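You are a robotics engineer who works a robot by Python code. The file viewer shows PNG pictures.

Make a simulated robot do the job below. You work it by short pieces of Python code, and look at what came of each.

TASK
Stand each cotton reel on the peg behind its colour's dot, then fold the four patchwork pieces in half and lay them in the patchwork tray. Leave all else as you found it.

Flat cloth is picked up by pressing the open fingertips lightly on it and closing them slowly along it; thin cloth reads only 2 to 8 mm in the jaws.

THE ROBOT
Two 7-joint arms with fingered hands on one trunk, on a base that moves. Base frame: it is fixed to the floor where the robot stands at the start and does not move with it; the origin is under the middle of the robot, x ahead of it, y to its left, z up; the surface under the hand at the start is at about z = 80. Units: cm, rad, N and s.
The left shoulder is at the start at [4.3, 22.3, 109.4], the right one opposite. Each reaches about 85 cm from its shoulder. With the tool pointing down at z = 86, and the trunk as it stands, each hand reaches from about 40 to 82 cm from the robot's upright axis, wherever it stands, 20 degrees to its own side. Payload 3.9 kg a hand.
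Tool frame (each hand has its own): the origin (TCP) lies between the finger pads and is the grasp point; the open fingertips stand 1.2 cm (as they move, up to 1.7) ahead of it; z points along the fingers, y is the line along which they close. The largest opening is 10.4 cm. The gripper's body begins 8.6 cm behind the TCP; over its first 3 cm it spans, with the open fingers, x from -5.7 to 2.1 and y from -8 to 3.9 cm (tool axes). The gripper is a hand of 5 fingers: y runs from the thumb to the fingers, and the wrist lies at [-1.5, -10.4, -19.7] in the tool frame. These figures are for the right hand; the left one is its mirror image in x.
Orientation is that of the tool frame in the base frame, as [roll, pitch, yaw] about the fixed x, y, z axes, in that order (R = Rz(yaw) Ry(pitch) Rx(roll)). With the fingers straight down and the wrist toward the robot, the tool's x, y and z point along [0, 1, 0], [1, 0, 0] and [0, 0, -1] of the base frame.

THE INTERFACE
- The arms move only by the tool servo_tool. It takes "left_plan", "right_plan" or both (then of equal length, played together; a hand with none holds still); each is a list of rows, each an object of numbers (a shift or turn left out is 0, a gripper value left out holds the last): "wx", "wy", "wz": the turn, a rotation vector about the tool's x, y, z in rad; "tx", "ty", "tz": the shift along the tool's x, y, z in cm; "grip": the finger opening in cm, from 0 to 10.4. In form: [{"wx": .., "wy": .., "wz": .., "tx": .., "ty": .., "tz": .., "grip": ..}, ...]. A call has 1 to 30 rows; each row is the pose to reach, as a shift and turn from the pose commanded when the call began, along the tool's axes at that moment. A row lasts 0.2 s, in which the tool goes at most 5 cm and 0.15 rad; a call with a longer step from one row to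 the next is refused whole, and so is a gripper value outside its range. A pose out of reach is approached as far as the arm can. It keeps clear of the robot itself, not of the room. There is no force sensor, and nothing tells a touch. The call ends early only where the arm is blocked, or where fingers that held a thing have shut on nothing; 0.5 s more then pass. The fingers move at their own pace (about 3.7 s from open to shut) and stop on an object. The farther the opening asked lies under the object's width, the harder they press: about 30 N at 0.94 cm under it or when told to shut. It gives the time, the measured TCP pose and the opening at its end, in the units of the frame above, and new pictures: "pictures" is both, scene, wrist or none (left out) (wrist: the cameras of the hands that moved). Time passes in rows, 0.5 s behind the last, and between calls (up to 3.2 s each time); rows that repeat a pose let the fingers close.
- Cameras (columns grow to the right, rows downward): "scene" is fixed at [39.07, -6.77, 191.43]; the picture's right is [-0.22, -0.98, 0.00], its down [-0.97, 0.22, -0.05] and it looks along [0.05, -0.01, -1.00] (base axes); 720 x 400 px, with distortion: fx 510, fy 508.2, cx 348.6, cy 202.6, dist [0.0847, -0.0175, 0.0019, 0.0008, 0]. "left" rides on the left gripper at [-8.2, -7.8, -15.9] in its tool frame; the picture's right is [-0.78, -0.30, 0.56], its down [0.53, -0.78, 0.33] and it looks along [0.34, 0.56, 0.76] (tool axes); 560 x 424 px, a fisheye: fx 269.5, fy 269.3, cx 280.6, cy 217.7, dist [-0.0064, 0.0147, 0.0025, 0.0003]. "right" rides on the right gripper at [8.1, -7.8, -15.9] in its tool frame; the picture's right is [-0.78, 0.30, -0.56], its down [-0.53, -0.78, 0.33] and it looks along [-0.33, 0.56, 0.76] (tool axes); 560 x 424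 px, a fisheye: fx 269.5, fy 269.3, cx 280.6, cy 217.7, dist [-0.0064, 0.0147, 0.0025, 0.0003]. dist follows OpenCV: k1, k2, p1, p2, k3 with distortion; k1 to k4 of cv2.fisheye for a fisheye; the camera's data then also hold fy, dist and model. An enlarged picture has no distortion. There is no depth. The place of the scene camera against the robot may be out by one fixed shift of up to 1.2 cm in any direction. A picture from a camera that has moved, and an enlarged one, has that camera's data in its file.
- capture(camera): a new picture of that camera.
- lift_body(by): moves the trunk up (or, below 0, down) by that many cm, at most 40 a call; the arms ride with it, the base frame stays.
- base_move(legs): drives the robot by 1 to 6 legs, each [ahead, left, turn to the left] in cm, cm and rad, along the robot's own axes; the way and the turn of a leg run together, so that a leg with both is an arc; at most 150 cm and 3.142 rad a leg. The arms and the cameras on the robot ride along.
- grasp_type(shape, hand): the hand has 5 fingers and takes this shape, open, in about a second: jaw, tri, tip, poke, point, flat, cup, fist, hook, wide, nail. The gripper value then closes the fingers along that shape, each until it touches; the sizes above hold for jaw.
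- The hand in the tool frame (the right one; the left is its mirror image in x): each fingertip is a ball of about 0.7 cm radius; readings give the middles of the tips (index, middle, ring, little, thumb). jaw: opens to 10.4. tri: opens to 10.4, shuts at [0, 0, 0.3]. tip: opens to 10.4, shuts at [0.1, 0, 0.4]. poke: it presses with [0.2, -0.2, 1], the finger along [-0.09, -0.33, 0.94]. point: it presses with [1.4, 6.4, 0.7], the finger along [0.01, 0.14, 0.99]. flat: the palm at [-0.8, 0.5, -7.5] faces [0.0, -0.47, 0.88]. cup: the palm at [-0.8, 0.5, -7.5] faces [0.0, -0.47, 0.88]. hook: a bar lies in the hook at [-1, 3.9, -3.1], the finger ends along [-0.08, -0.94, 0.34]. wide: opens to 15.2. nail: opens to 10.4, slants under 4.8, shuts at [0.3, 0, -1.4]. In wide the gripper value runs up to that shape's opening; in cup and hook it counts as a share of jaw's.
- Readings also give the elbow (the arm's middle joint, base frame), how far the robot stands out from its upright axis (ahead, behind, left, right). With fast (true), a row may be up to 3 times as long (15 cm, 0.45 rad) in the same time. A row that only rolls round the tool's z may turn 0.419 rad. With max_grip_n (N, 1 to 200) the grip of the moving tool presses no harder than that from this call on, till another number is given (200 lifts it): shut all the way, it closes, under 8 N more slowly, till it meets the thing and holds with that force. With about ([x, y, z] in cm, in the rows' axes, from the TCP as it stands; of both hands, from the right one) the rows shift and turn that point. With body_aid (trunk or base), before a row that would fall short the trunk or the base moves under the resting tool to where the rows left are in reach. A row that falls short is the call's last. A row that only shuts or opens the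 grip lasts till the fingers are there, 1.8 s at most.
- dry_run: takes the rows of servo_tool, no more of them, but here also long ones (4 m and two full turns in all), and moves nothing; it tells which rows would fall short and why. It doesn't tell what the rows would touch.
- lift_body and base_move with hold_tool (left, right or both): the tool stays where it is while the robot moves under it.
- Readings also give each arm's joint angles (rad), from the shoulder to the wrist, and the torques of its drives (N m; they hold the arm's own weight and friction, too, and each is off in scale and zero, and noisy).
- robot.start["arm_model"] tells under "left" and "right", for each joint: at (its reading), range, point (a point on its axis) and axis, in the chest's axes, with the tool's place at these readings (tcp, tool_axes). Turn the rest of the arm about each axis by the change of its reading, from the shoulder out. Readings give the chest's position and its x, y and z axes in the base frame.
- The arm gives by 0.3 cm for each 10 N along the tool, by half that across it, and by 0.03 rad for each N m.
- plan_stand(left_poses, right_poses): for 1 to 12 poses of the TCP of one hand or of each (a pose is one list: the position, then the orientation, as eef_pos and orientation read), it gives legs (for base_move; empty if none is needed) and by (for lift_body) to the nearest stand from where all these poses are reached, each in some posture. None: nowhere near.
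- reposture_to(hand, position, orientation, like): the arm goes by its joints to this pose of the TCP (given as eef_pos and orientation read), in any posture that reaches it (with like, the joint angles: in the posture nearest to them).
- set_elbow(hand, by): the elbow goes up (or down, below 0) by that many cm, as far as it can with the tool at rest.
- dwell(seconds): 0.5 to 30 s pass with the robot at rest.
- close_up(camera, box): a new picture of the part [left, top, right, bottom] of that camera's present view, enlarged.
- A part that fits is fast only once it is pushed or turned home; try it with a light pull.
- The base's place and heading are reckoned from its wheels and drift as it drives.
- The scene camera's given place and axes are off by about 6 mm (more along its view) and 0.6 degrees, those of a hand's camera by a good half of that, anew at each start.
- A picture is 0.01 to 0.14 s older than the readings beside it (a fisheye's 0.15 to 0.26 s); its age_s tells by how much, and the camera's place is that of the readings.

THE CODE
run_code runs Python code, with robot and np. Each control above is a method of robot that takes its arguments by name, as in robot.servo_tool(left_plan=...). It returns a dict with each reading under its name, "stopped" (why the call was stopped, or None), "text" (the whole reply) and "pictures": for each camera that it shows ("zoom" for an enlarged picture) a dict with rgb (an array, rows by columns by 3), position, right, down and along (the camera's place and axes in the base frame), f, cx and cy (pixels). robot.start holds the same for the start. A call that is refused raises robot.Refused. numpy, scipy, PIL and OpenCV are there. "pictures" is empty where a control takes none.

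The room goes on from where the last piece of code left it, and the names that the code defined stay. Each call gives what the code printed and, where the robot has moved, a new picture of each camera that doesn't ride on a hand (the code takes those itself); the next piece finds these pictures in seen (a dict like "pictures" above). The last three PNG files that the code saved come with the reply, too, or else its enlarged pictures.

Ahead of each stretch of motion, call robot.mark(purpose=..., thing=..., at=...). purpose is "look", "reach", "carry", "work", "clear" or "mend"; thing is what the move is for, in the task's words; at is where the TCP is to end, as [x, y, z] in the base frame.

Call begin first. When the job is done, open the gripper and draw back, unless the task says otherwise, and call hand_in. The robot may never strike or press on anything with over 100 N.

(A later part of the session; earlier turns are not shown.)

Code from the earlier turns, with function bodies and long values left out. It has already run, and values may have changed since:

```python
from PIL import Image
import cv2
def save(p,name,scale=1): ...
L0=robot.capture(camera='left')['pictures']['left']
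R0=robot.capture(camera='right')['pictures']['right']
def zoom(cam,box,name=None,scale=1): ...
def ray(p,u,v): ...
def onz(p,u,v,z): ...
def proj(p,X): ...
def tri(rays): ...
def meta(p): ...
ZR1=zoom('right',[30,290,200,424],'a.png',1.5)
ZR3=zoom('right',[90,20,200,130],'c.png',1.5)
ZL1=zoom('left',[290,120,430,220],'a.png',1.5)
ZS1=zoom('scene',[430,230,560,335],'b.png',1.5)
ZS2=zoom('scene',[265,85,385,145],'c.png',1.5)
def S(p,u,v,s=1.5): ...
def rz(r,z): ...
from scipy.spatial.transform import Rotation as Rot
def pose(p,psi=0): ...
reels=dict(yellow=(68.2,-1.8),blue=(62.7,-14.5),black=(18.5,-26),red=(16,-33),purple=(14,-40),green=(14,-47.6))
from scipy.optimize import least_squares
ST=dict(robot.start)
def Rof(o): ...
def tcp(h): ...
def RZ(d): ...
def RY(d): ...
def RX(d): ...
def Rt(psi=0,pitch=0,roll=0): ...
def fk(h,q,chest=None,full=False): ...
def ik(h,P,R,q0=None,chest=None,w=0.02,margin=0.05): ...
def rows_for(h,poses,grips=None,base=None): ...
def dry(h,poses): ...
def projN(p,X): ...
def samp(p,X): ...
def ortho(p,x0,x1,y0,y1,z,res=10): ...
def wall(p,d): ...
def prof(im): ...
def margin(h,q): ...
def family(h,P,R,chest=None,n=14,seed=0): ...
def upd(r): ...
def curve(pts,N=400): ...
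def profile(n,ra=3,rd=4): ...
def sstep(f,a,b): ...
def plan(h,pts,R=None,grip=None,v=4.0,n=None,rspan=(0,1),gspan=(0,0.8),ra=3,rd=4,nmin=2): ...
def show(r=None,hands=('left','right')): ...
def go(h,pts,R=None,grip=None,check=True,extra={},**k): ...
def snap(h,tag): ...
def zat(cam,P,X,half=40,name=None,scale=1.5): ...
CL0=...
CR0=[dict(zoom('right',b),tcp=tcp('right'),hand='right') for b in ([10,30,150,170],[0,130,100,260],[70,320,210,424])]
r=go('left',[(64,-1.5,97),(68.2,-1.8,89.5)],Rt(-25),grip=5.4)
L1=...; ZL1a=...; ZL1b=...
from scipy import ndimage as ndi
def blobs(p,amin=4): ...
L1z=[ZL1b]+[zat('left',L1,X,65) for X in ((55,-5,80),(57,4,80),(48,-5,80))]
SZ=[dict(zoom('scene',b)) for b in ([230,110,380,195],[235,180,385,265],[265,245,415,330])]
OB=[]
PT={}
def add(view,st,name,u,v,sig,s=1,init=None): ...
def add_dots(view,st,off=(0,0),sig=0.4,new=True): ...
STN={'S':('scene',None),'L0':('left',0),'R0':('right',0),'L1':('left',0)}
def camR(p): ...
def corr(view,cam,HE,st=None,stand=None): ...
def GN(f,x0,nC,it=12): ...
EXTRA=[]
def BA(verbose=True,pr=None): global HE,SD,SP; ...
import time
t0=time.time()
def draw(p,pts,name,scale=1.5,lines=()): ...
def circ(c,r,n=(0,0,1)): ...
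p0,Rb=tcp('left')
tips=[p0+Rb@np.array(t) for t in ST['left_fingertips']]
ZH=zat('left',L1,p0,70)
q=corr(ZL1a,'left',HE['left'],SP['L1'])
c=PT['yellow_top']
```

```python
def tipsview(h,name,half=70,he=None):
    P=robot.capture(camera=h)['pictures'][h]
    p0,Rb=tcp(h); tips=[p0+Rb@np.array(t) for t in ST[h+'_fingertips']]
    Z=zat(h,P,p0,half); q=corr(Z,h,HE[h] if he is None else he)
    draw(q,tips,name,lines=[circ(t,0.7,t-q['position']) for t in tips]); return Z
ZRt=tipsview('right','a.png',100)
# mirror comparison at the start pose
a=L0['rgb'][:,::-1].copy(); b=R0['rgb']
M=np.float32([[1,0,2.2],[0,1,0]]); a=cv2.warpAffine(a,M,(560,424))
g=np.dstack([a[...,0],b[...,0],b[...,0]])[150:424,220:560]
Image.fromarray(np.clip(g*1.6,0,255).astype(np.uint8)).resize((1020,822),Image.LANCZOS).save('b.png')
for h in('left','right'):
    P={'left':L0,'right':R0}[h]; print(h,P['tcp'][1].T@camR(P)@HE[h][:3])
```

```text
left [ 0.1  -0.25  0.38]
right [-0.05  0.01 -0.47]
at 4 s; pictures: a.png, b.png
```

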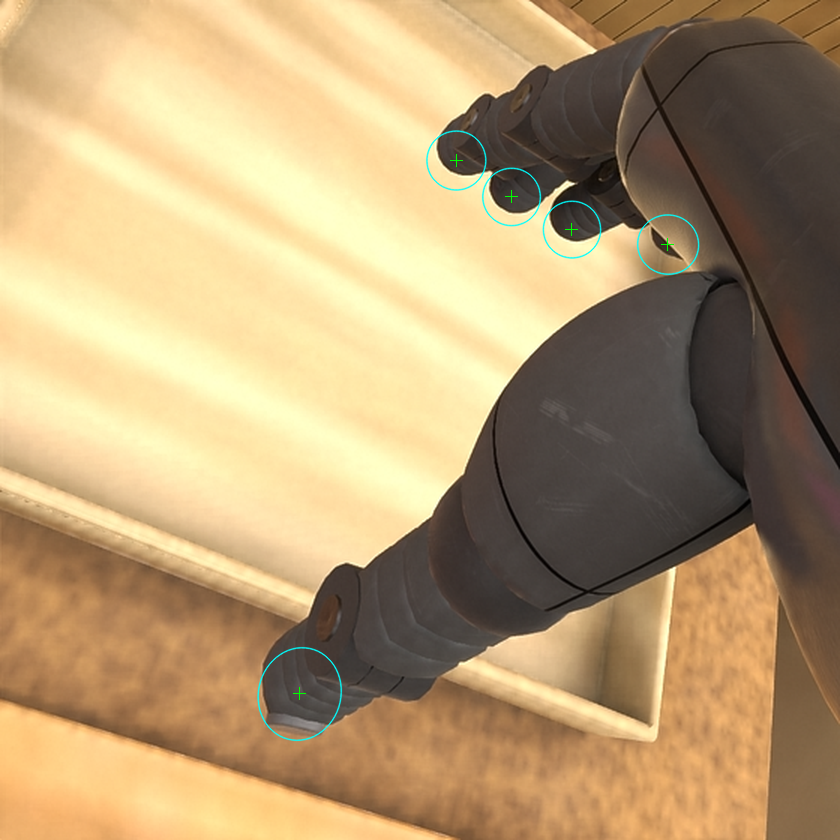

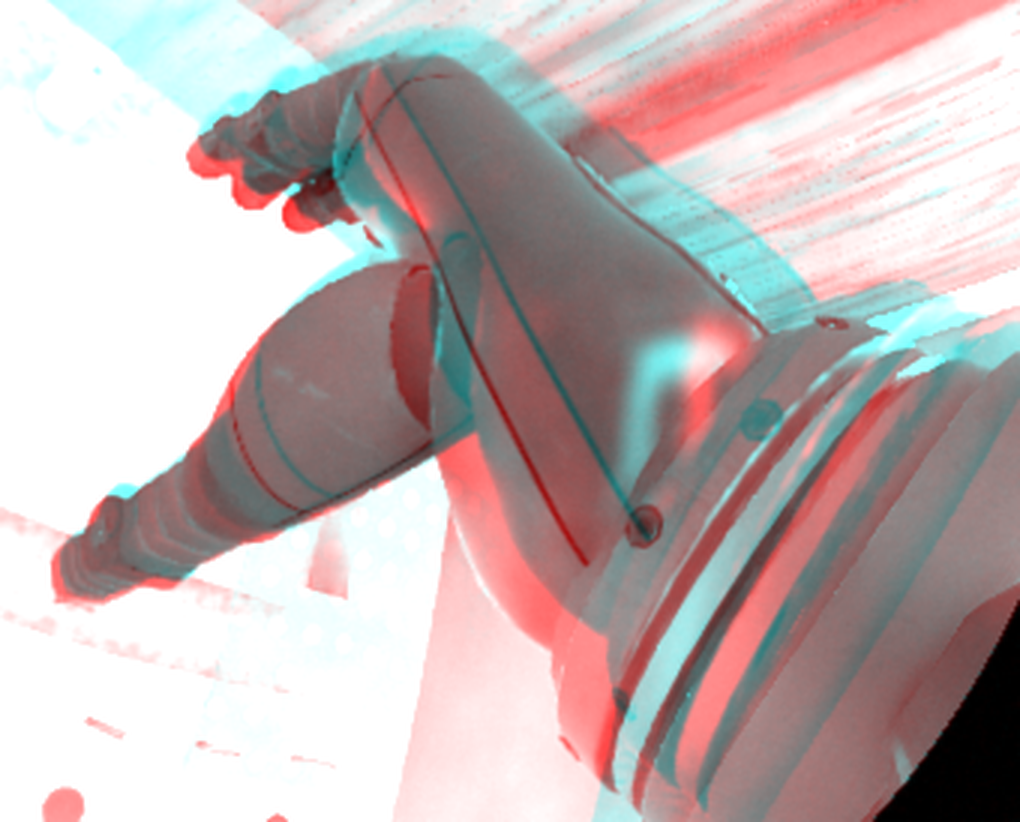

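```python
def tipcon(view,h,lst):
    p0,Rb=view['tcp']; T=[(p0+Rb@np.array(ST[h+'_fingertips'][i]),(u+.5)/1.5-.5,(v+.5)/1.5-.5) for i,u,v in lst]
    def e(he,X):
        q=corr(view,h,he[h]); out=[]
        for t,u,v in T:
            d=(t-q['position'])@q['along']; out+=list((proj(q,t)-[u,v])*d/q['f']/0.2)
        return np.array(out)
    return e
EXTRA[:]=[tipcon(ZH,'left',[(0,399,114),(1,305,177),(4,515,605)]),tipcon(ZRt,'right',[(0,460,151),(1,514,189),(4,300,688)])]
BA(pr='_top')
c=PT['yellow_top'].copy(); ZT=c[2]-4.5; print('table',ZT)
robot.mark(purpose='reach',thing='yellow cotton reel',at=[float(c[0]),float(c[1]),float(ZT+2.8)])
r=go('left',[(c[0],c[1],87),(c[0],c[1],ZT+2.8)],Rt(-25),v=2.0)
L2=snap('left','at yellow'); Z=tipsview('left','a.png',60)
```

```text
cloth z 80.27764921516142 0.017502619339358913
S:35 0.1/0.5 | S:44 0.1/0.5 | S:43 0.1/0.8 | L0:29 0.2/0.4 | L0:43 0.2/0.4 | L0:38 0.1/0.5 | L0:42 0.1/0.7 | L0:16 0.1/0.5 | R0:48 0.2/0.5 | R0:23 0.2/0.7 | R0:19 0.2/0.5 | L1:6 0.2/0.3 | L1:37 0.2/0.3 | L1:21 0.1/0.4 | S:2 0.2/0.3 | L1:1 0.1/0.2 | R0:7 0.2/0.4 | S:7 0.2/0.8
scene [ 0.654 -0.296  1.149  0.006  0.001 -0.003] +- [0.339 0.331 0.305]
left [ 0.274  0.53   0.186 -0.001 -0.005  0.004] +- [0.096 0.088 0.148]
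right [ 0.234 -0.004 -0.335  0.002  0.001  0.   ] +- [0.097 0.094 0.134]
L0 [-0.004 -0.01   0.006  0.001  0.    -0.   ]
R0 [-0.003  0.006  0.025  0.    -0.     0.   ]
L1 [ 0.005  0.008 -0.026  0.    -0.001 -0.   ]
yellow_top [68.07 -1.57 84.76] [0.16 0.12 0.19]
blue_top [ 62.48 -14.22  84.76] [0.13 0.09 0.19]
black_top [ 18.3  -26.09  84.76] [0.13 0.12 0.19]
red_top [ 15.78 -33.    84.76] [0.14 0.13 0.19]
purple_top [ 13.88 -40.18  84.76] [0.15 0.15 0.19]
green_top [ 13.79 -47.76  84.76] [0.16 0.17 0.19]
table 80.26112912719587
stopped: None | clock 5.6
left [68.09, -1.47, 83.01] [-3.135, 0.0, 1.133] gap 5.34 q [1.513, 0.127, -1.456, 0.923, 1.126, -0.949, 0.436] elbow [36.6, 24.5, 104.2]
at 6 s; pictures: scene, a.png
```

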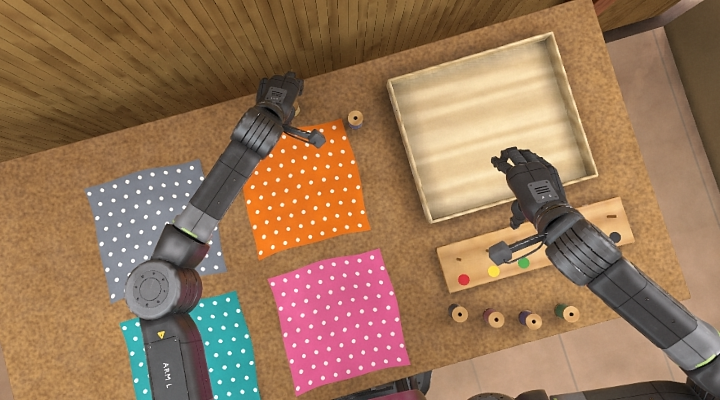

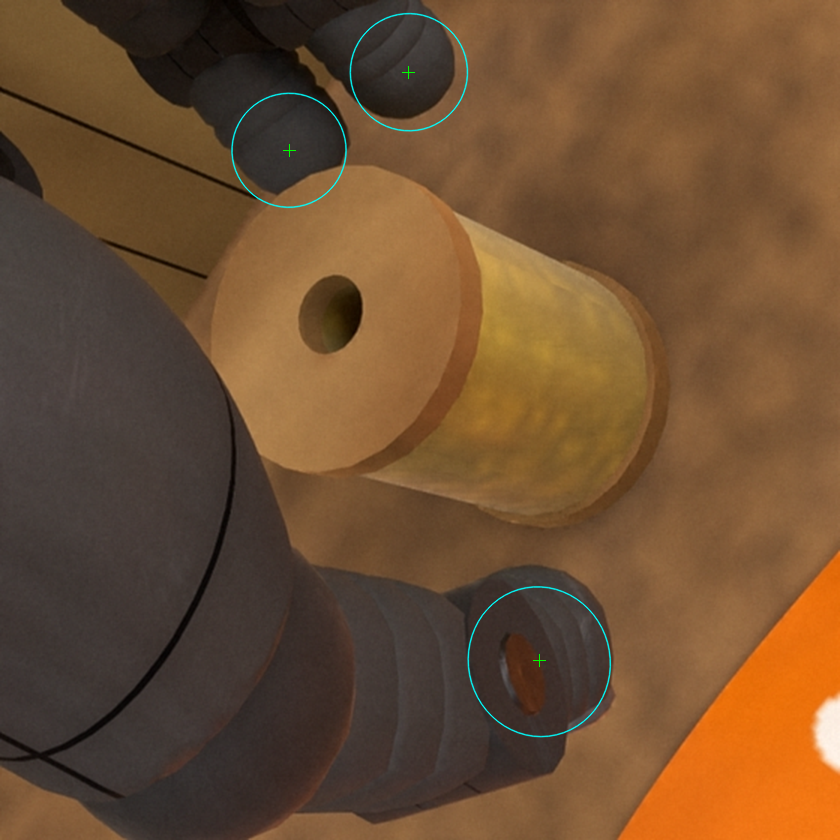

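```python
Zpre=Z
def grip(h,g,force=None,n=1):
    ex={} if force is None else dict(max_grip_n=force)
    r=upd(robot.servo_tool(**{h+'_plan':[dict(grip=g)]*n},**ex)); show(r,(h,)); print(ST[h+'_fingertips']); return r
grip('left',0,9)
Z=tipsview('left','a.png',60)
```

```text
stopped: None | clock 7.8
left [68.09, -1.5, 83.04] [-3.135, 0.0, 1.133] gap 2.39 q [1.515, 0.127, -1.454, 0.923, 1.124, -0.948, 0.436] elbow [36.6, 24.5, 104.2]
[[-0.88, 1.79, 0.41], [0.84, 1.91, 0.36], [2.54, -0.66, -6.07], [3.66, -0.84, -6.58], [-0.02, -2.09, 0.31]]
at 8 s; pictures: scene, a.png
```

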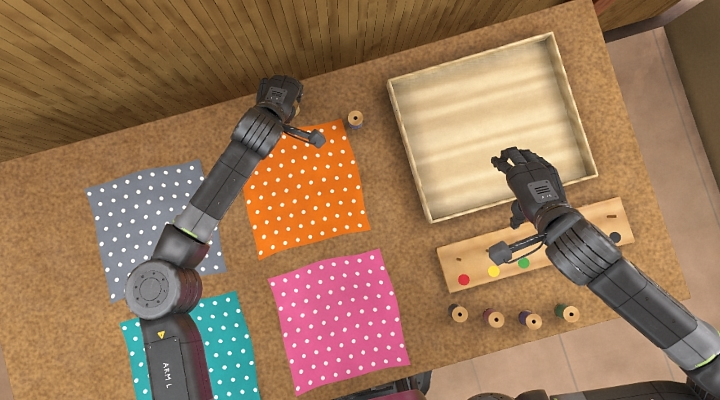

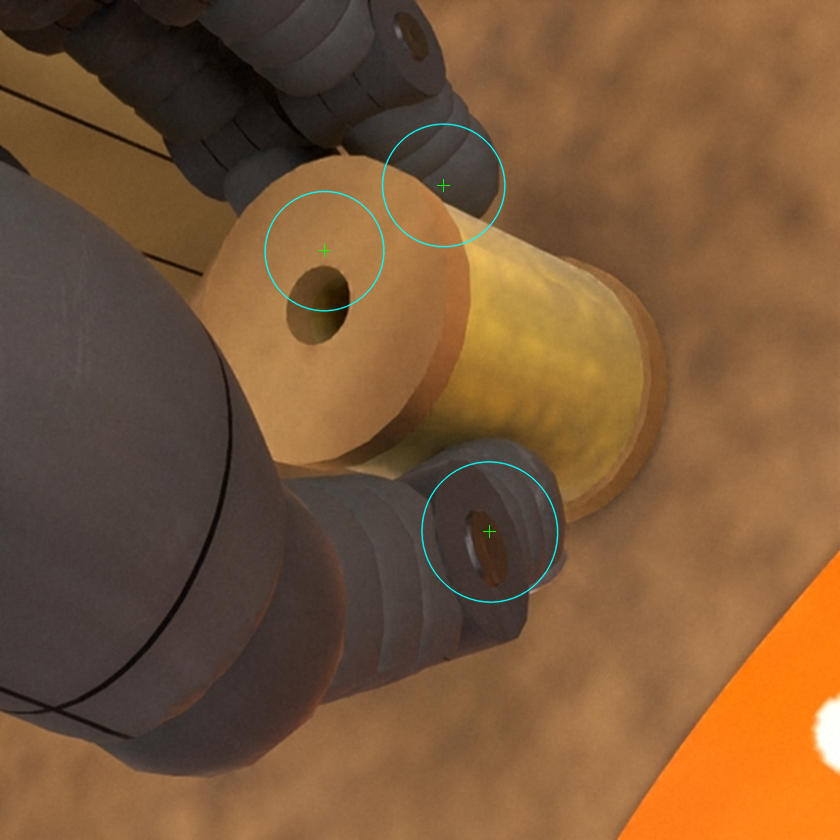

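```python
ZyH=Z
def chest_at(bx,by,hd=0):
    cp=np.array(ST['chest position']);cR=np.array(ST['chest axes']).T; b=ST['robot x, y, heading']
    Rr=RZ(hd-np.degrees(b[2])); return Rr@(cp-[b[0],b[1],0])+[bx,by,0],Rr@cR
qL=np.array([1.6,0.4,-1.4,1.5,1.1,-1.2,0.8]); qR=qL.copy()
pegs={c:(28.75+0.41*i,-28.8-6.48*i) for i,c in enumerate(['red','yellow','green','blue','purple','black'])}
for k in reels: reels[k]=tuple(PT[k+'_top'][:2])
for bx,by in((-22,-30),(-27,-28),(-27,-22),(-30,-25)):
    ch=chest_at(bx,by); print('stand',bx,by)
    for h,nm,P,psi in [('left','pegY',(*pegs['yellow'],85),-25),('left','pegYup',(*pegs['yellow'],92),-25)]+[('right','peg'+c,(*pegs[c],88),15) for c in('red','blue','black')]+[('right',c,(*reels[c],83),15) for c in('black','red','green')]:
        q,e=ik(h,np.array(P),Rt(psi),qL,ch); print('  ',h,nm,q,round(e,2),margin(h,q),fk(h,q,ch,True)[2][3])
```

```text
stand -22 -30
   left pegY [ 1.5   0.29 -1.5   1.73  0.85 -1.27  1.06] 0.0 (0.7, 2) [ 14.04   0.13 103.78]
   left pegYup [ 1.63  0.29 -1.44  1.74  0.99 -1.35  1.04] 0.0 (0.66, 6) [ 14.54   0.02 108.06]
   right pegred [ 1.55  0.39 -1.47  1.85  0.86 -1.42  1.22] 0.0 (0.59, 6) [ 13.61 -62.68 105.42]
   right pegblue [ 1.51  0.95 -1.42  2.    1.01 -1.18  0.87] 0.0 (0.52, 4) [  3.38 -77.51 106.21]
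   right pegblack [ 1.5   1.22 -1.4   1.87  1.23 -1.    0.47] 0.0 (0.64, 4) [ -4.11 -82.18 107.37]
   right black [ 1.4   0.31 -1.55  2.11  0.66 -1.62  1.49] 0.0 (0.39, 6) [ 13.4  -60.1  100.68]
   right red [ 1.37  0.53 -1.54  2.33  0.64 -1.62  1.48] 0.0 (0.18, 4) [ 10.64 -67.04 100.5 ]
   right green [ 0.65  0.95 -0.7   2.46  0.73 -1.54  0.85] 1.89 (0.05, 4) [ -5.54 -77.98  92.89]
stand -27 -28
   left pegY [ 1.52  0.19 -1.5   1.48  0.9  -1.18  0.94] 0.0 (0.6, 2) [  9.75  -1.1  104.34]
   left pegYup [ 1.64  0.19 -1.44  1.49  1.02 -1.27  0.9 ] 0.0 (0.59, 2) [ 10.14  -1.16 108.31]
   right pegred [ 1.56  0.41 -1.46  1.69  0.9  -1.31  1.07] 0.0 (0.7, 6) [  8.44 -61.28 105.76]
   right pegblue [ 1.52  0.9  -1.41  1.79  1.08 -1.11  0.71] 0.0 (0.72, 4) [ -0.42 -74.49 106.23]
   right pegblack [ 1.49  1.11 -1.36  1.64  1.3  -0.99  0.31] 0.0 (0.87, 4) [ -6.13 -78.64 106.71]
   right black [ 1.42  0.38 -1.52  2.01  0.7  -1.48  1.36] 0.0 (0.51, 4) [  7.89 -60.52 101.5 ]
   right red [ 1.39  0.62 -1.5   2.21  0.69 -1.47  1.33] 0.0 (0.3, 4) [  4.53 -67.4  101.41]
   right green [ 1.37  1.17 -1.49  2.38  0.76 -1.16  1.09] 0.0 (0.13, 4) [ -8.23 -79.52 105.  ]
stand -27 -22
   left pegY [ 1.53  0.01 -1.52  1.31  0.9  -1.18  0.96] 0.0 (0.42, 2) [ 10.08  -0.98 104.67]
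   left pegYup [ 1.65  0.01 -1.46  1.32  1.01 -1.26  0.92] 0.0 (0.41, 2) [ 10.42  -1.02 108.7 ]
   right pegred [ 1.54  0.58 -1.44  1.78  0.94 -1.27  1.  ] 0.0 (0.73, 4) [  6.12 -60.3  105.71]
   right pegblue [ 1.51  1.02 -1.4   1.76  1.17 -1.05  0.55] 0.0 (0.76, 4) [ -3.6  -71.04 106.55]
   right pegblack [ 1.46  1.18 -1.32  1.53  1.42 -0.97  0.1 ] 0.0 (0.98, 4) [ -8.05 -73.64 106.74]
   right black [ 1.4   0.58 -1.5   2.12  0.71 -1.43  1.29] 0.0 (0.4, 4) [  5.26 -60.35 101.71]
   right red [ 1.37  0.83 -1.48  2.28  0.71 -1.36  1.24] 0.0 (0.23, 4) [  0.35 -66.92 102.36]
   right green [ 1.39  1.37 -1.53  2.34  0.86 -0.99  0.91] 0.0 (0.17, 4) [-14.   -75.85 107.1 ]
stand -30 -25
   left pegY [ 1.54  0.07 -1.5   1.26  0.94 -1.12  0.86] 0.0 (0.47, 2) [  7.12  -2.22 104.74]
   left pegYup [ 1.65  0.07 -1.44  1.27  1.04 -1.22  0.82] 0.0 (0.47, 2) [  7.45  -2.25 108.58]
   right pegred [ 1.56  0.46 -1.45  1.61  0.95 -1.24  0.96] 0.0 (0.77, 6) [  4.9  -59.7  105.91]
   right pegblue [ 1.52  0.89 -1.4   1.65  1.15 -1.06  0.56] 0.0 (0.87, 4) [ -3.3  -71.38 106.21]
   right pegblack [ 1.47  1.06 -1.32  1.45  1.37 -0.99  0.14] 0.0 (1.02, 6) [ -7.69 -74.72 106.2 ]
   right black [ 1.43  0.47 -1.5   1.96  0.73 -1.39  1.26] 0.0 (0.55, 4) [  3.97 -60.19 101.98]
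   right red [ 1.4   0.71 -1.49  2.15  0.73 -1.36  1.23] 0.0 (0.36, 4) [  0.02 -66.85 102.18]
   right green [ 1.39  1.22 -1.49  2.26  0.85 -1.06  0.95] 0.0 (0.25, 4) [-12.42 -77.16 105.75]
at 8 s; pictures: none, as the robot has not moved
```

```python
robot.mark(purpose='carry',thing='yellow cotton reel',at=[57,14,96])
p0,_=tcp('left')
r=go('left',[p0+[0,0,9],(57,14,96)],Rt(-25))
Z=tipsview('left','a.png',60)
b=PT['blue_top']; q1,e=ik('right',np.array([b[0],b[1],91]),Rt(15),np.array([1.6,0.55,-1.4,1.5,1.1,-1.15,0.7])); q0=np.array(ST['right_joint angles'])
print(q1,e)
for s in np.linspace(0,1,9):
    P,A,pts=fk('right',q0+s*(q1-q0),full=True); print(P,A[:,2],pts[3])
```

```text
stopped: None | clock 10.1
left [56.87, 13.99, 95.89] [3.14, 0.005, 1.141] gap 2.38 q [1.667, 0.75, -1.353, 1.721, 1.255, -1.218, 0.569] elbow [29.5, 43.2, 109.4]
[ 1.6   0.63 -1.4   1.51  1.11 -1.16  0.66] 1.8123259562018438e-06
[ 40.13 -36.02 100.35] [-0.  0. -1.] [  4.89 -54.4  115.86]
[ 42.45 -37.38  98.42] [ 0.02  0.12 -0.99] [  5.67 -54.96 111.3 ]
[ 45.16 -37.05  95.96] [ 0.02  0.23 -0.97] [  7.82 -54.77 107.2 ]
[ 48.23 -35.01  93.51] [ 0.01  0.3  -0.95] [ 11.11 -53.85 103.97]
[ 51.45 -31.52  91.49] [-0.02  0.33 -0.94] [ 15.24 -52.22 101.92]
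[ 54.57 -27.06  90.16] [-0.05  0.32 -0.95] [ 19.8  -49.95 101.25]
[ 57.41 -22.28  89.6 ] [-0.07  0.26 -0.96] [ 24.35 -47.09 102.02]
[ 59.99 -17.82  89.84] [-0.05  0.15 -0.99] [ 28.47 -43.74 104.14]
[ 62.48 -14.22  91.  ] [ 0. -0. -1.] [ 31.78 -39.99 107.44]
at 10 s; pictures: scene, a.png
```

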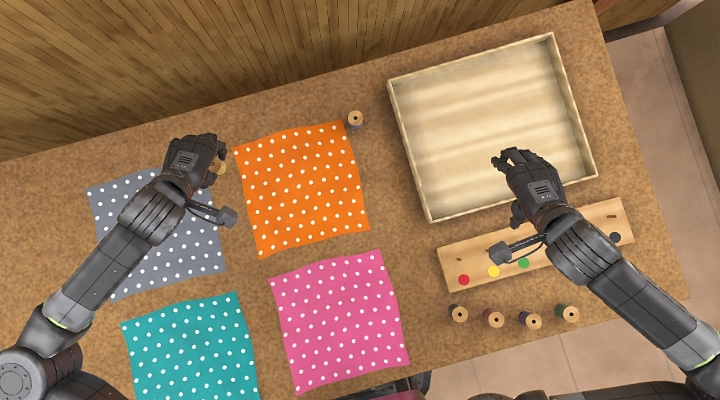

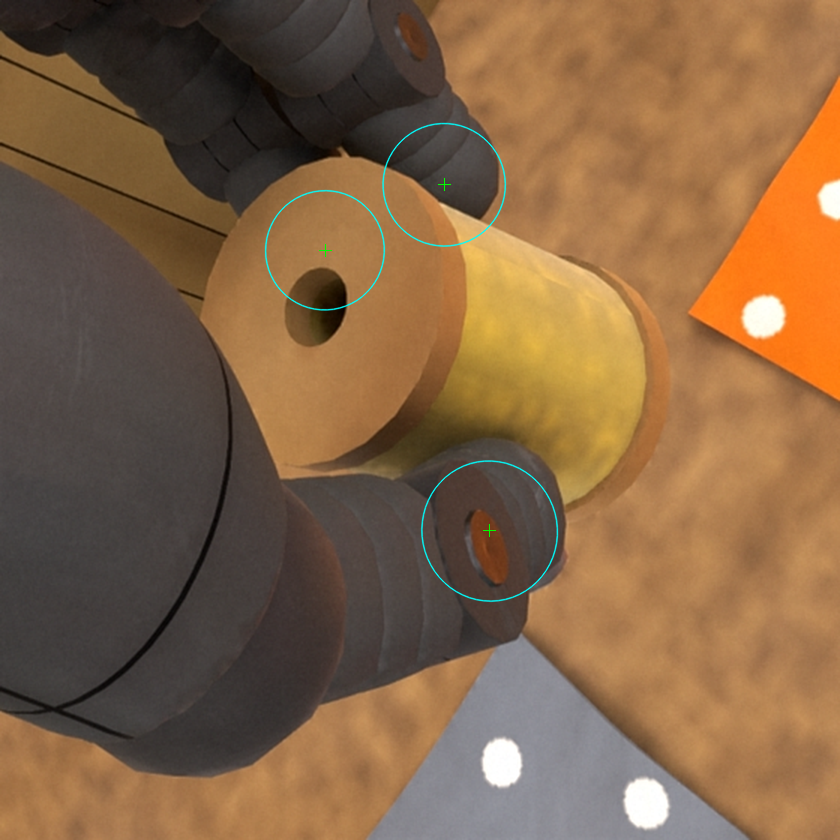

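```python
b=PT['blue_top']
robot.mark(purpose='reach',thing='blue cotton reel',at=[float(b[0]),float(b[1]),83.0])
upd(robot.grasp_type(shape='tri',hand='right'))
P=[float(b[0]),float(b[1]),92.0]
q1,e=ik('right',np.array(P),Rt(15),np.array([1.6,0.55,-1.4,1.5,1.1,-1.15,0.7]))
r=upd(robot.reposture_to(hand='right',position=P,orientation=pose(P,15)[3:],like=[float(x) for x in q1])); show(r,('right',))
R1=snap('right','over blue'); save(R1,'a.png',2)
ZR1a=zat('right',R1,b-[0,0,1.5],45,'b.png')
R1z=[zat('right',R1,X,60) for X in ((60,-6,80),(53,-6,80),(57,3,80),(45,-5,80))]
```

```text
stopped: None | clock 14.8
right [62.49, -14.23, 91.98] [3.14, -0.004, 1.832] gap 10.2 q [1.618, 0.635, -1.391, 1.52, 1.124, -1.178, 0.665] elbow [31.8, -40.2, 107.9]
at 15 s; pictures: scene, a.png, b.png
```

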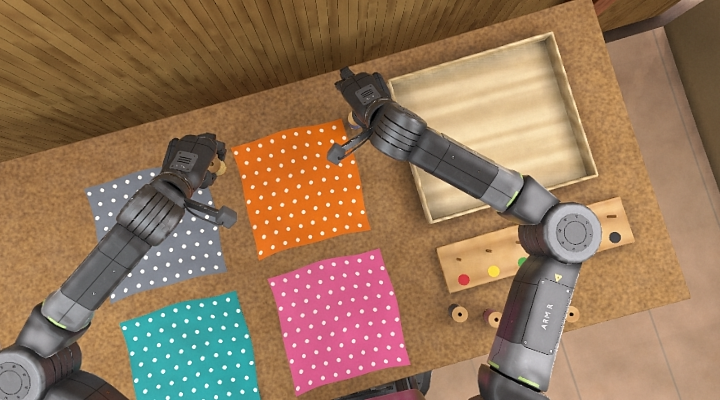

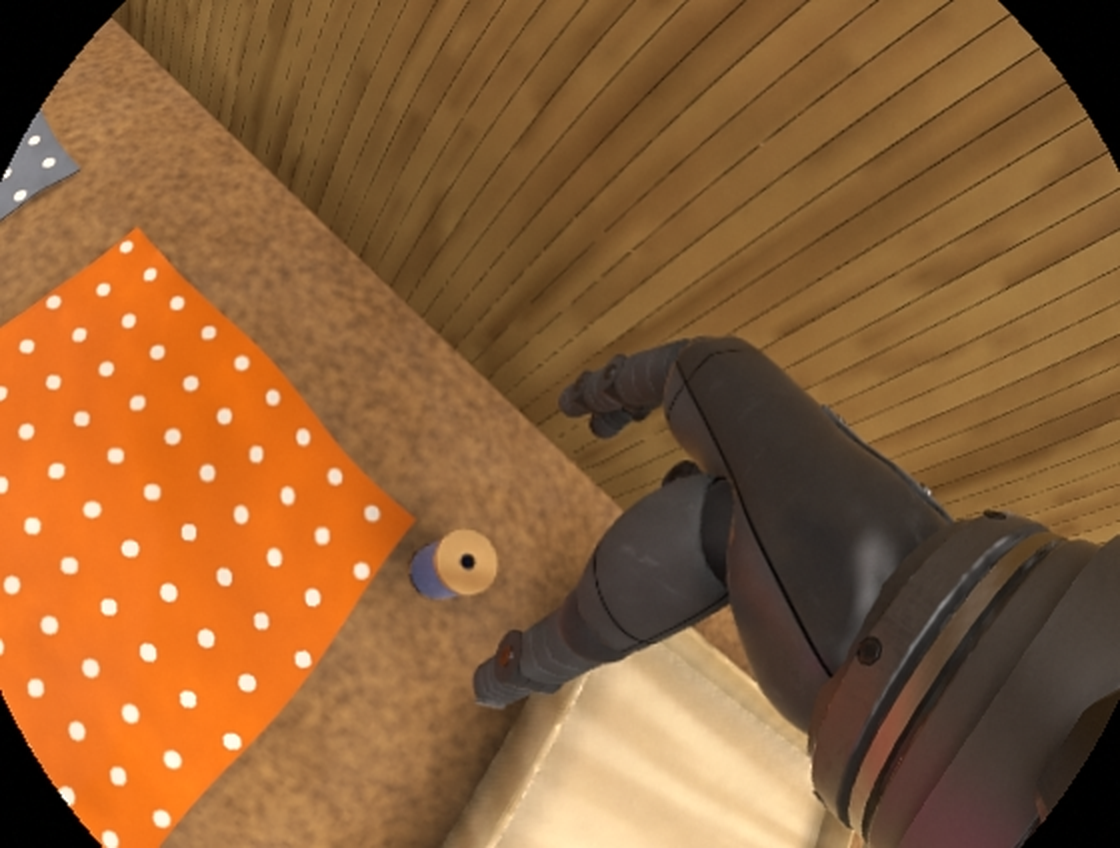

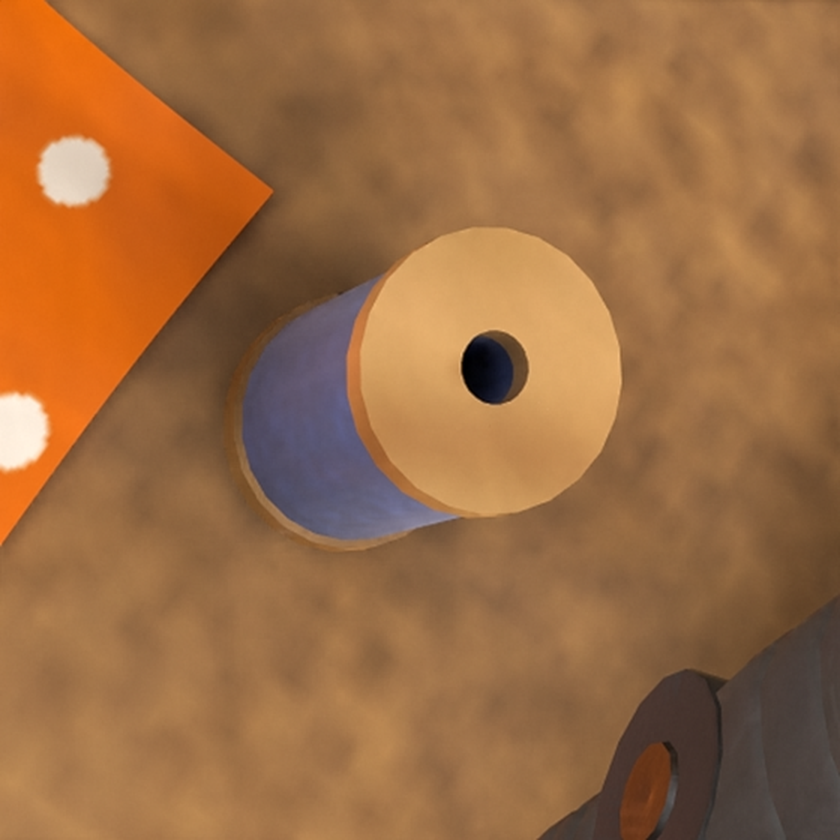

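```python
STN['R1']=('right',0)
print([add_dots(z,'R1',(0,0),0.6,False) for z in R1z])
add(ZR1a,'R1','blue_top',494.5,367.5,0.7,1.5)
BA(pr='blue')
c=PT['blue_top'].copy(); ZT=c[2]-4.5
r=go('right',[(c[0],c[1],ZT+2.8)],Rt(15),grip=5.2,n=10,gspan=(0,0.9))
Zpre=tipsview('right','a.png',60)
```

```text
[0, 2, 3, 15]
cloth z 80.2898955449529 0.017510663011748216
S:35 0.1/0.5 | S:44 0.1/0.5 | S:43 0.1/0.8 | L0:29 0.2/0.4 | L0:43 0.2/0.3 | L0:38 0.1/0.5 | L0:42 0.1/0.7 | L0:16 0.1/0.3 | R0:48 0.2/0.5 | R0:23 0.2/0.7 | R0:19 0.2/0.7 | L1:6 0.2/0.3 | L1:37 0.2/0.3 | L1:21 0.1/0.4 | S:2 0.2/0.4 | L1:1 0.1/0.2 | R0:7 0.2/0.4 | S:7 0.2/0.8 | R1:2 0.1/0.2 | R1:3 0.1/0.3 | R1:15 0.1/0.3 | R1:1 0.3/0.5
scene [ 0.723 -0.317  1.146  0.006  0.001 -0.004] +- [0.315 0.324 0.22 ]
left [ 0.281  0.533  0.166 -0.001 -0.006  0.004] +- [0.087 0.081 0.134]
right [ 0.246  0.012 -0.322  0.002  0.001 -0.   ] +- [0.09  0.084 0.132]
L0 [-0.004 -0.01   0.003  0.001  0.    -0.   ]
R0 [-0.009  0.016  0.037  0.    -0.    -0.   ]
L1 [ 0.003  0.01  -0.024  0.    -0.001 -0.   ]
R1 [ 0.009 -0.011 -0.011 -0.    -0.     0.001]
blue_top [ 62.47 -14.22  84.78] [0.11 0.08 0.15]
stopped: None | clock 17.2
right [62.41, -14.28, 83.07] [-3.136, 0.005, 1.833] gap 5.11 q [1.48, 0.63, -1.457, 1.501, 0.997, -1.038, 0.717] elbow [31.4, -40.0, 103.9]
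at 17 s; pictures: scene, a.png
```

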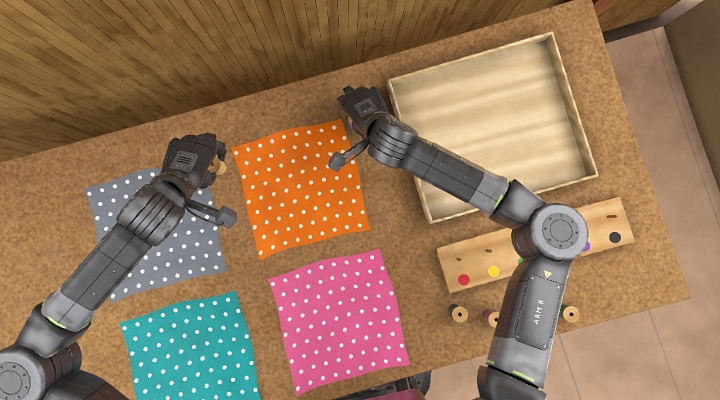

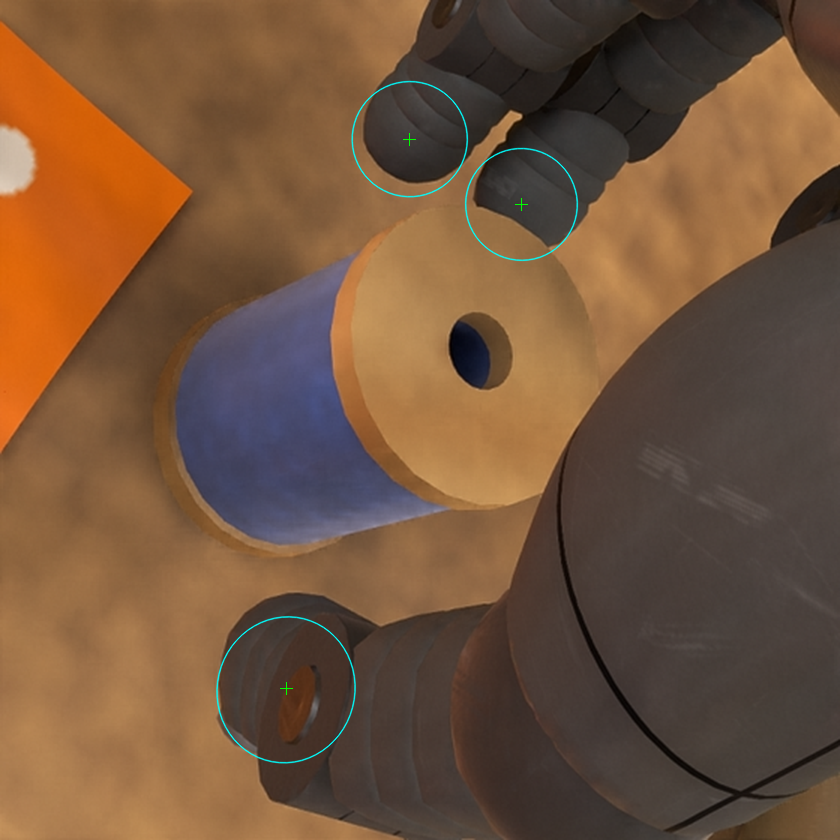

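```python
grip('right',0,9)
robot.mark(purpose='carry',thing='blue cotton reel',at=[60,-36,97])
p0,_=tcp('right')
r=go('right',[p0+[0,0,12],(60,-36,97)],Rt(15))
Z=tipsview('right','a.png',60)
```

```text
stopped: None | clock 19.2
right [62.42, -14.26, 83.09] [-3.138, 0.005, 1.833] gap 2.28 q [1.48, 0.63, -1.457, 1.501, 0.997, -1.038, 0.717] elbow [31.4, -40.0, 103.9]
[[0.93, 1.86, 0.33], [-0.87, 1.52, 0.4], [-2.52, -0.71, -6.08], [-3.59, -0.79, -6.54], [0.05, -2.24, 0.37]]
stopped: None | clock 22.2
right [60.02, -36.03, 96.96] [3.142, -0.003, 1.833] gap 2.22 q [1.651, 1.047, -1.283, 1.456, 1.436, -1.185, 0.145] elbow [22.3, -49.7, 109.3]
at 22 s; pictures: scene, a.png
```

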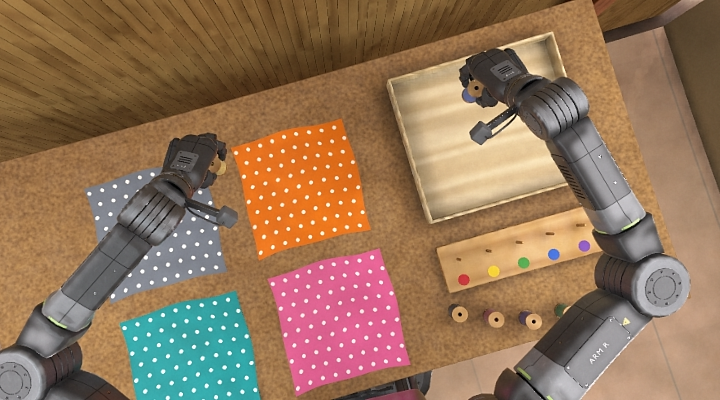

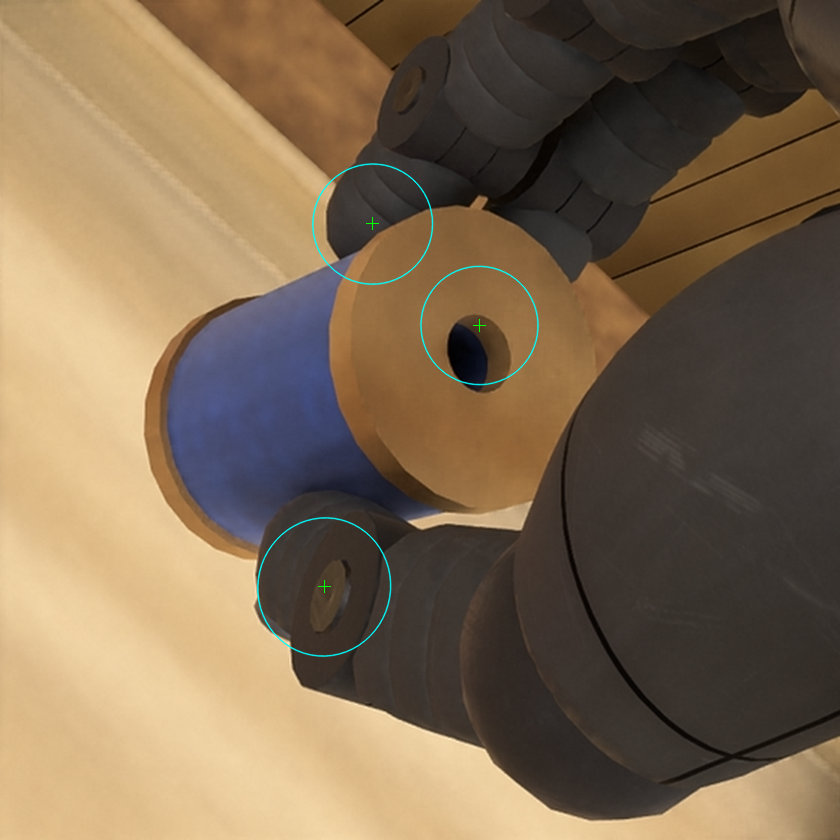

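```python
ZSb1=dict(zoom('scene',[435,225,545,290],'a.png',1.5)); ZSb2=dict(zoom('scene',[505,205,615,270],'b.png',1.5))
robot.mark(purpose='carry',thing='yellow and blue cotton reels',at=[25,-11,96])
r=upd(robot.base_move(legs=[[-32,-25,0]])); show(r); print(ST['robot x, y, heading'],ST['chest position'],ST['stands out'])
```

```text
stopped: None | clock 25.4
left [24.72, -12.27, 95.89] [3.14, 0.005, 1.133] gap 2.32 q [1.67, 0.752, -1.351, 1.726, 1.257, -1.222, 0.572] elbow [-2.4, 17.2, 109.4]
right [27.43, -62.32, 96.96] [3.142, -0.004, 1.824] gap 2.22 q [1.651, 1.045, -1.283, 1.454, 1.436, -1.183, 0.145] elbow [-10.4, -75.7, 109.3]
[-32.87, -25.98, -0.011] [-31.75, -25.86, 109.73] [66.0, 41.0, 50.0, 57.0]
at 25 s; pictures: scene, a.png, b.png
```

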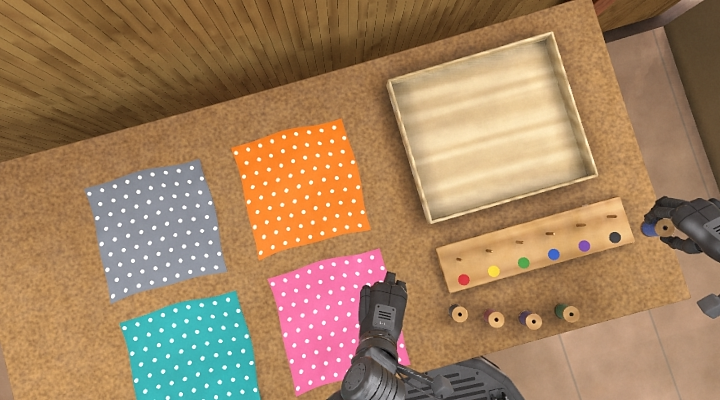

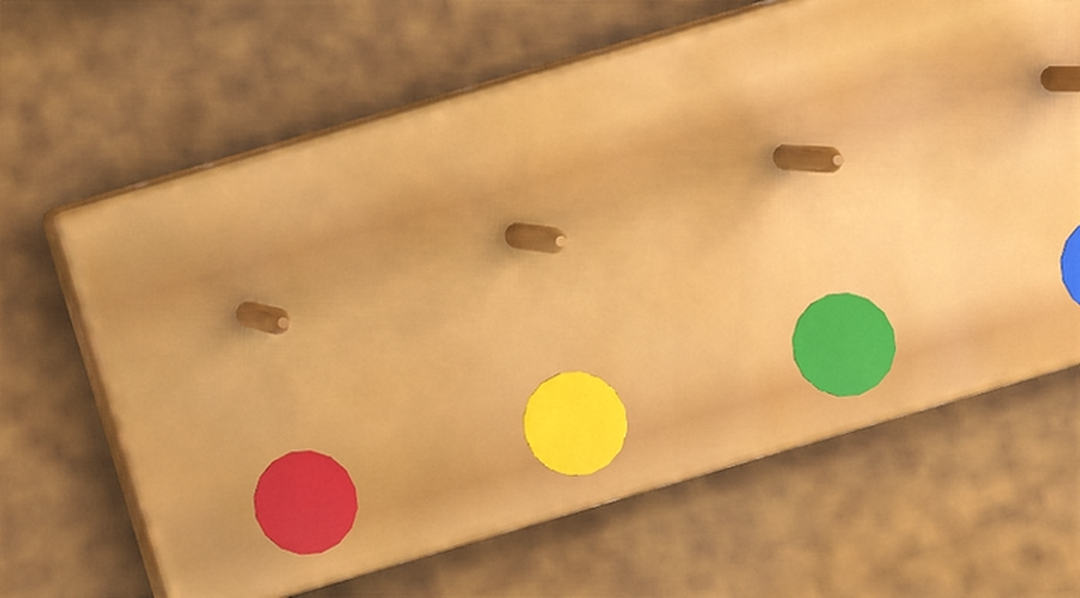

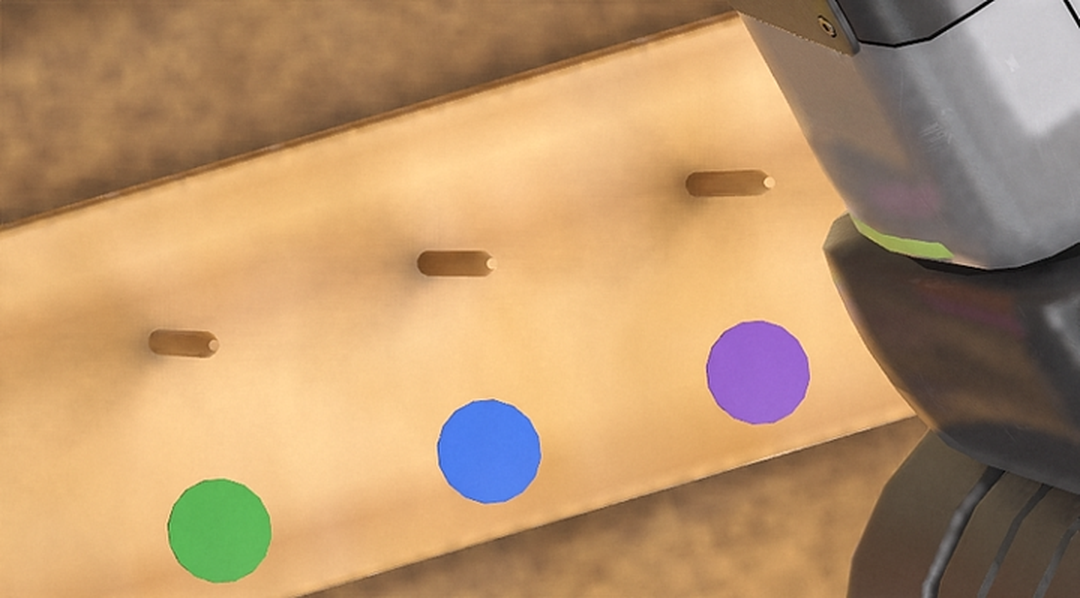

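```python
S1=dict(seen['scene'])
SREF={k:dict(zoom('scene',b)) for k,b in dict(grey=[60,150,260,310],orange=[200,110,400,270],teal=[90,280,290,400],tray=[370,20,620,235]).items()}
ZSb3=dict(zoom('scene',[540,190,650,255],'c.png',1.5))
L3=snap('left','stand1'); R3=snap('right','stand1')
save(L3,'a.png',1.5); save(R3,'b.png',1.5)
```

```text
at 25 s; pictures: c.png, a.png, b.png
```

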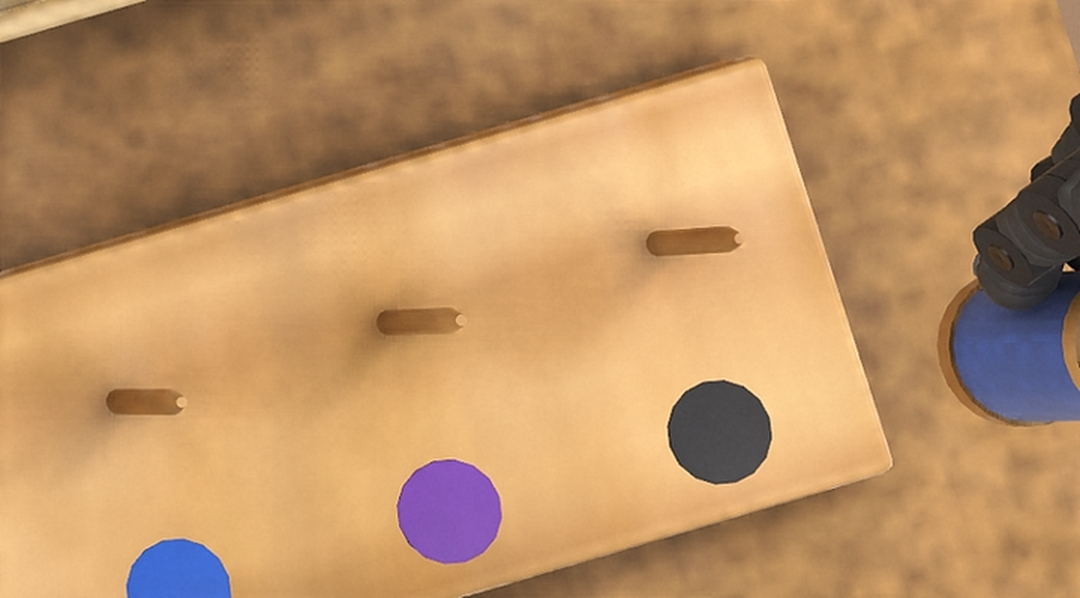

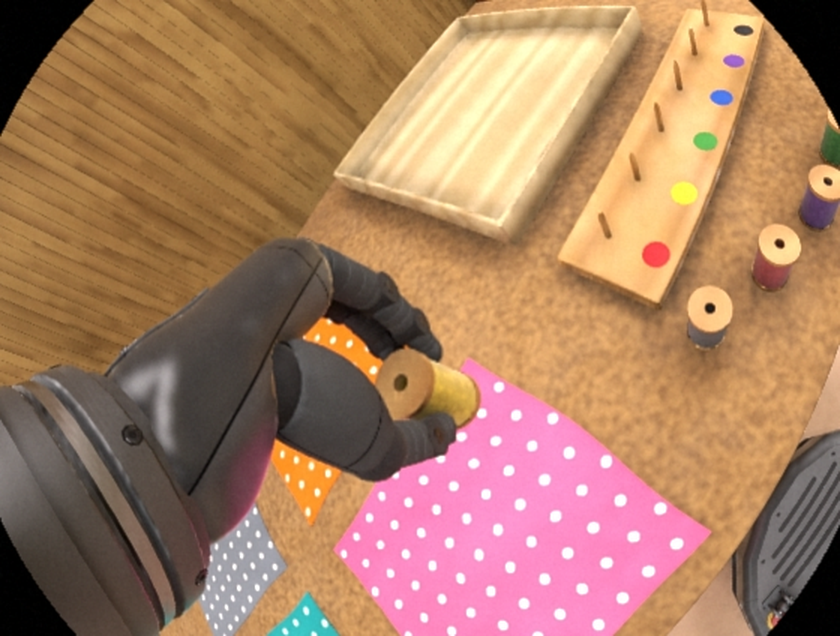

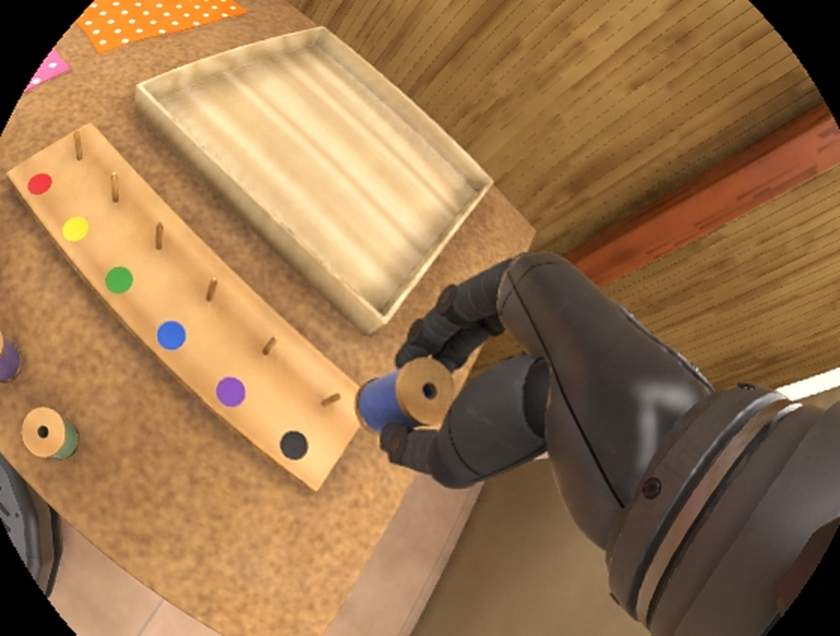

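```python
ZL3a=zat('left',L3,(27,-36,83),55,'a.png')
ZR3a=zat('right',R3,(28,-56,83),65,'b.png')
ZR3b=zat('right',R3,(27.5,-38,83),55,'c.png')
```

```text
at 25 s; pictures: a.png, b.png, c.png
```

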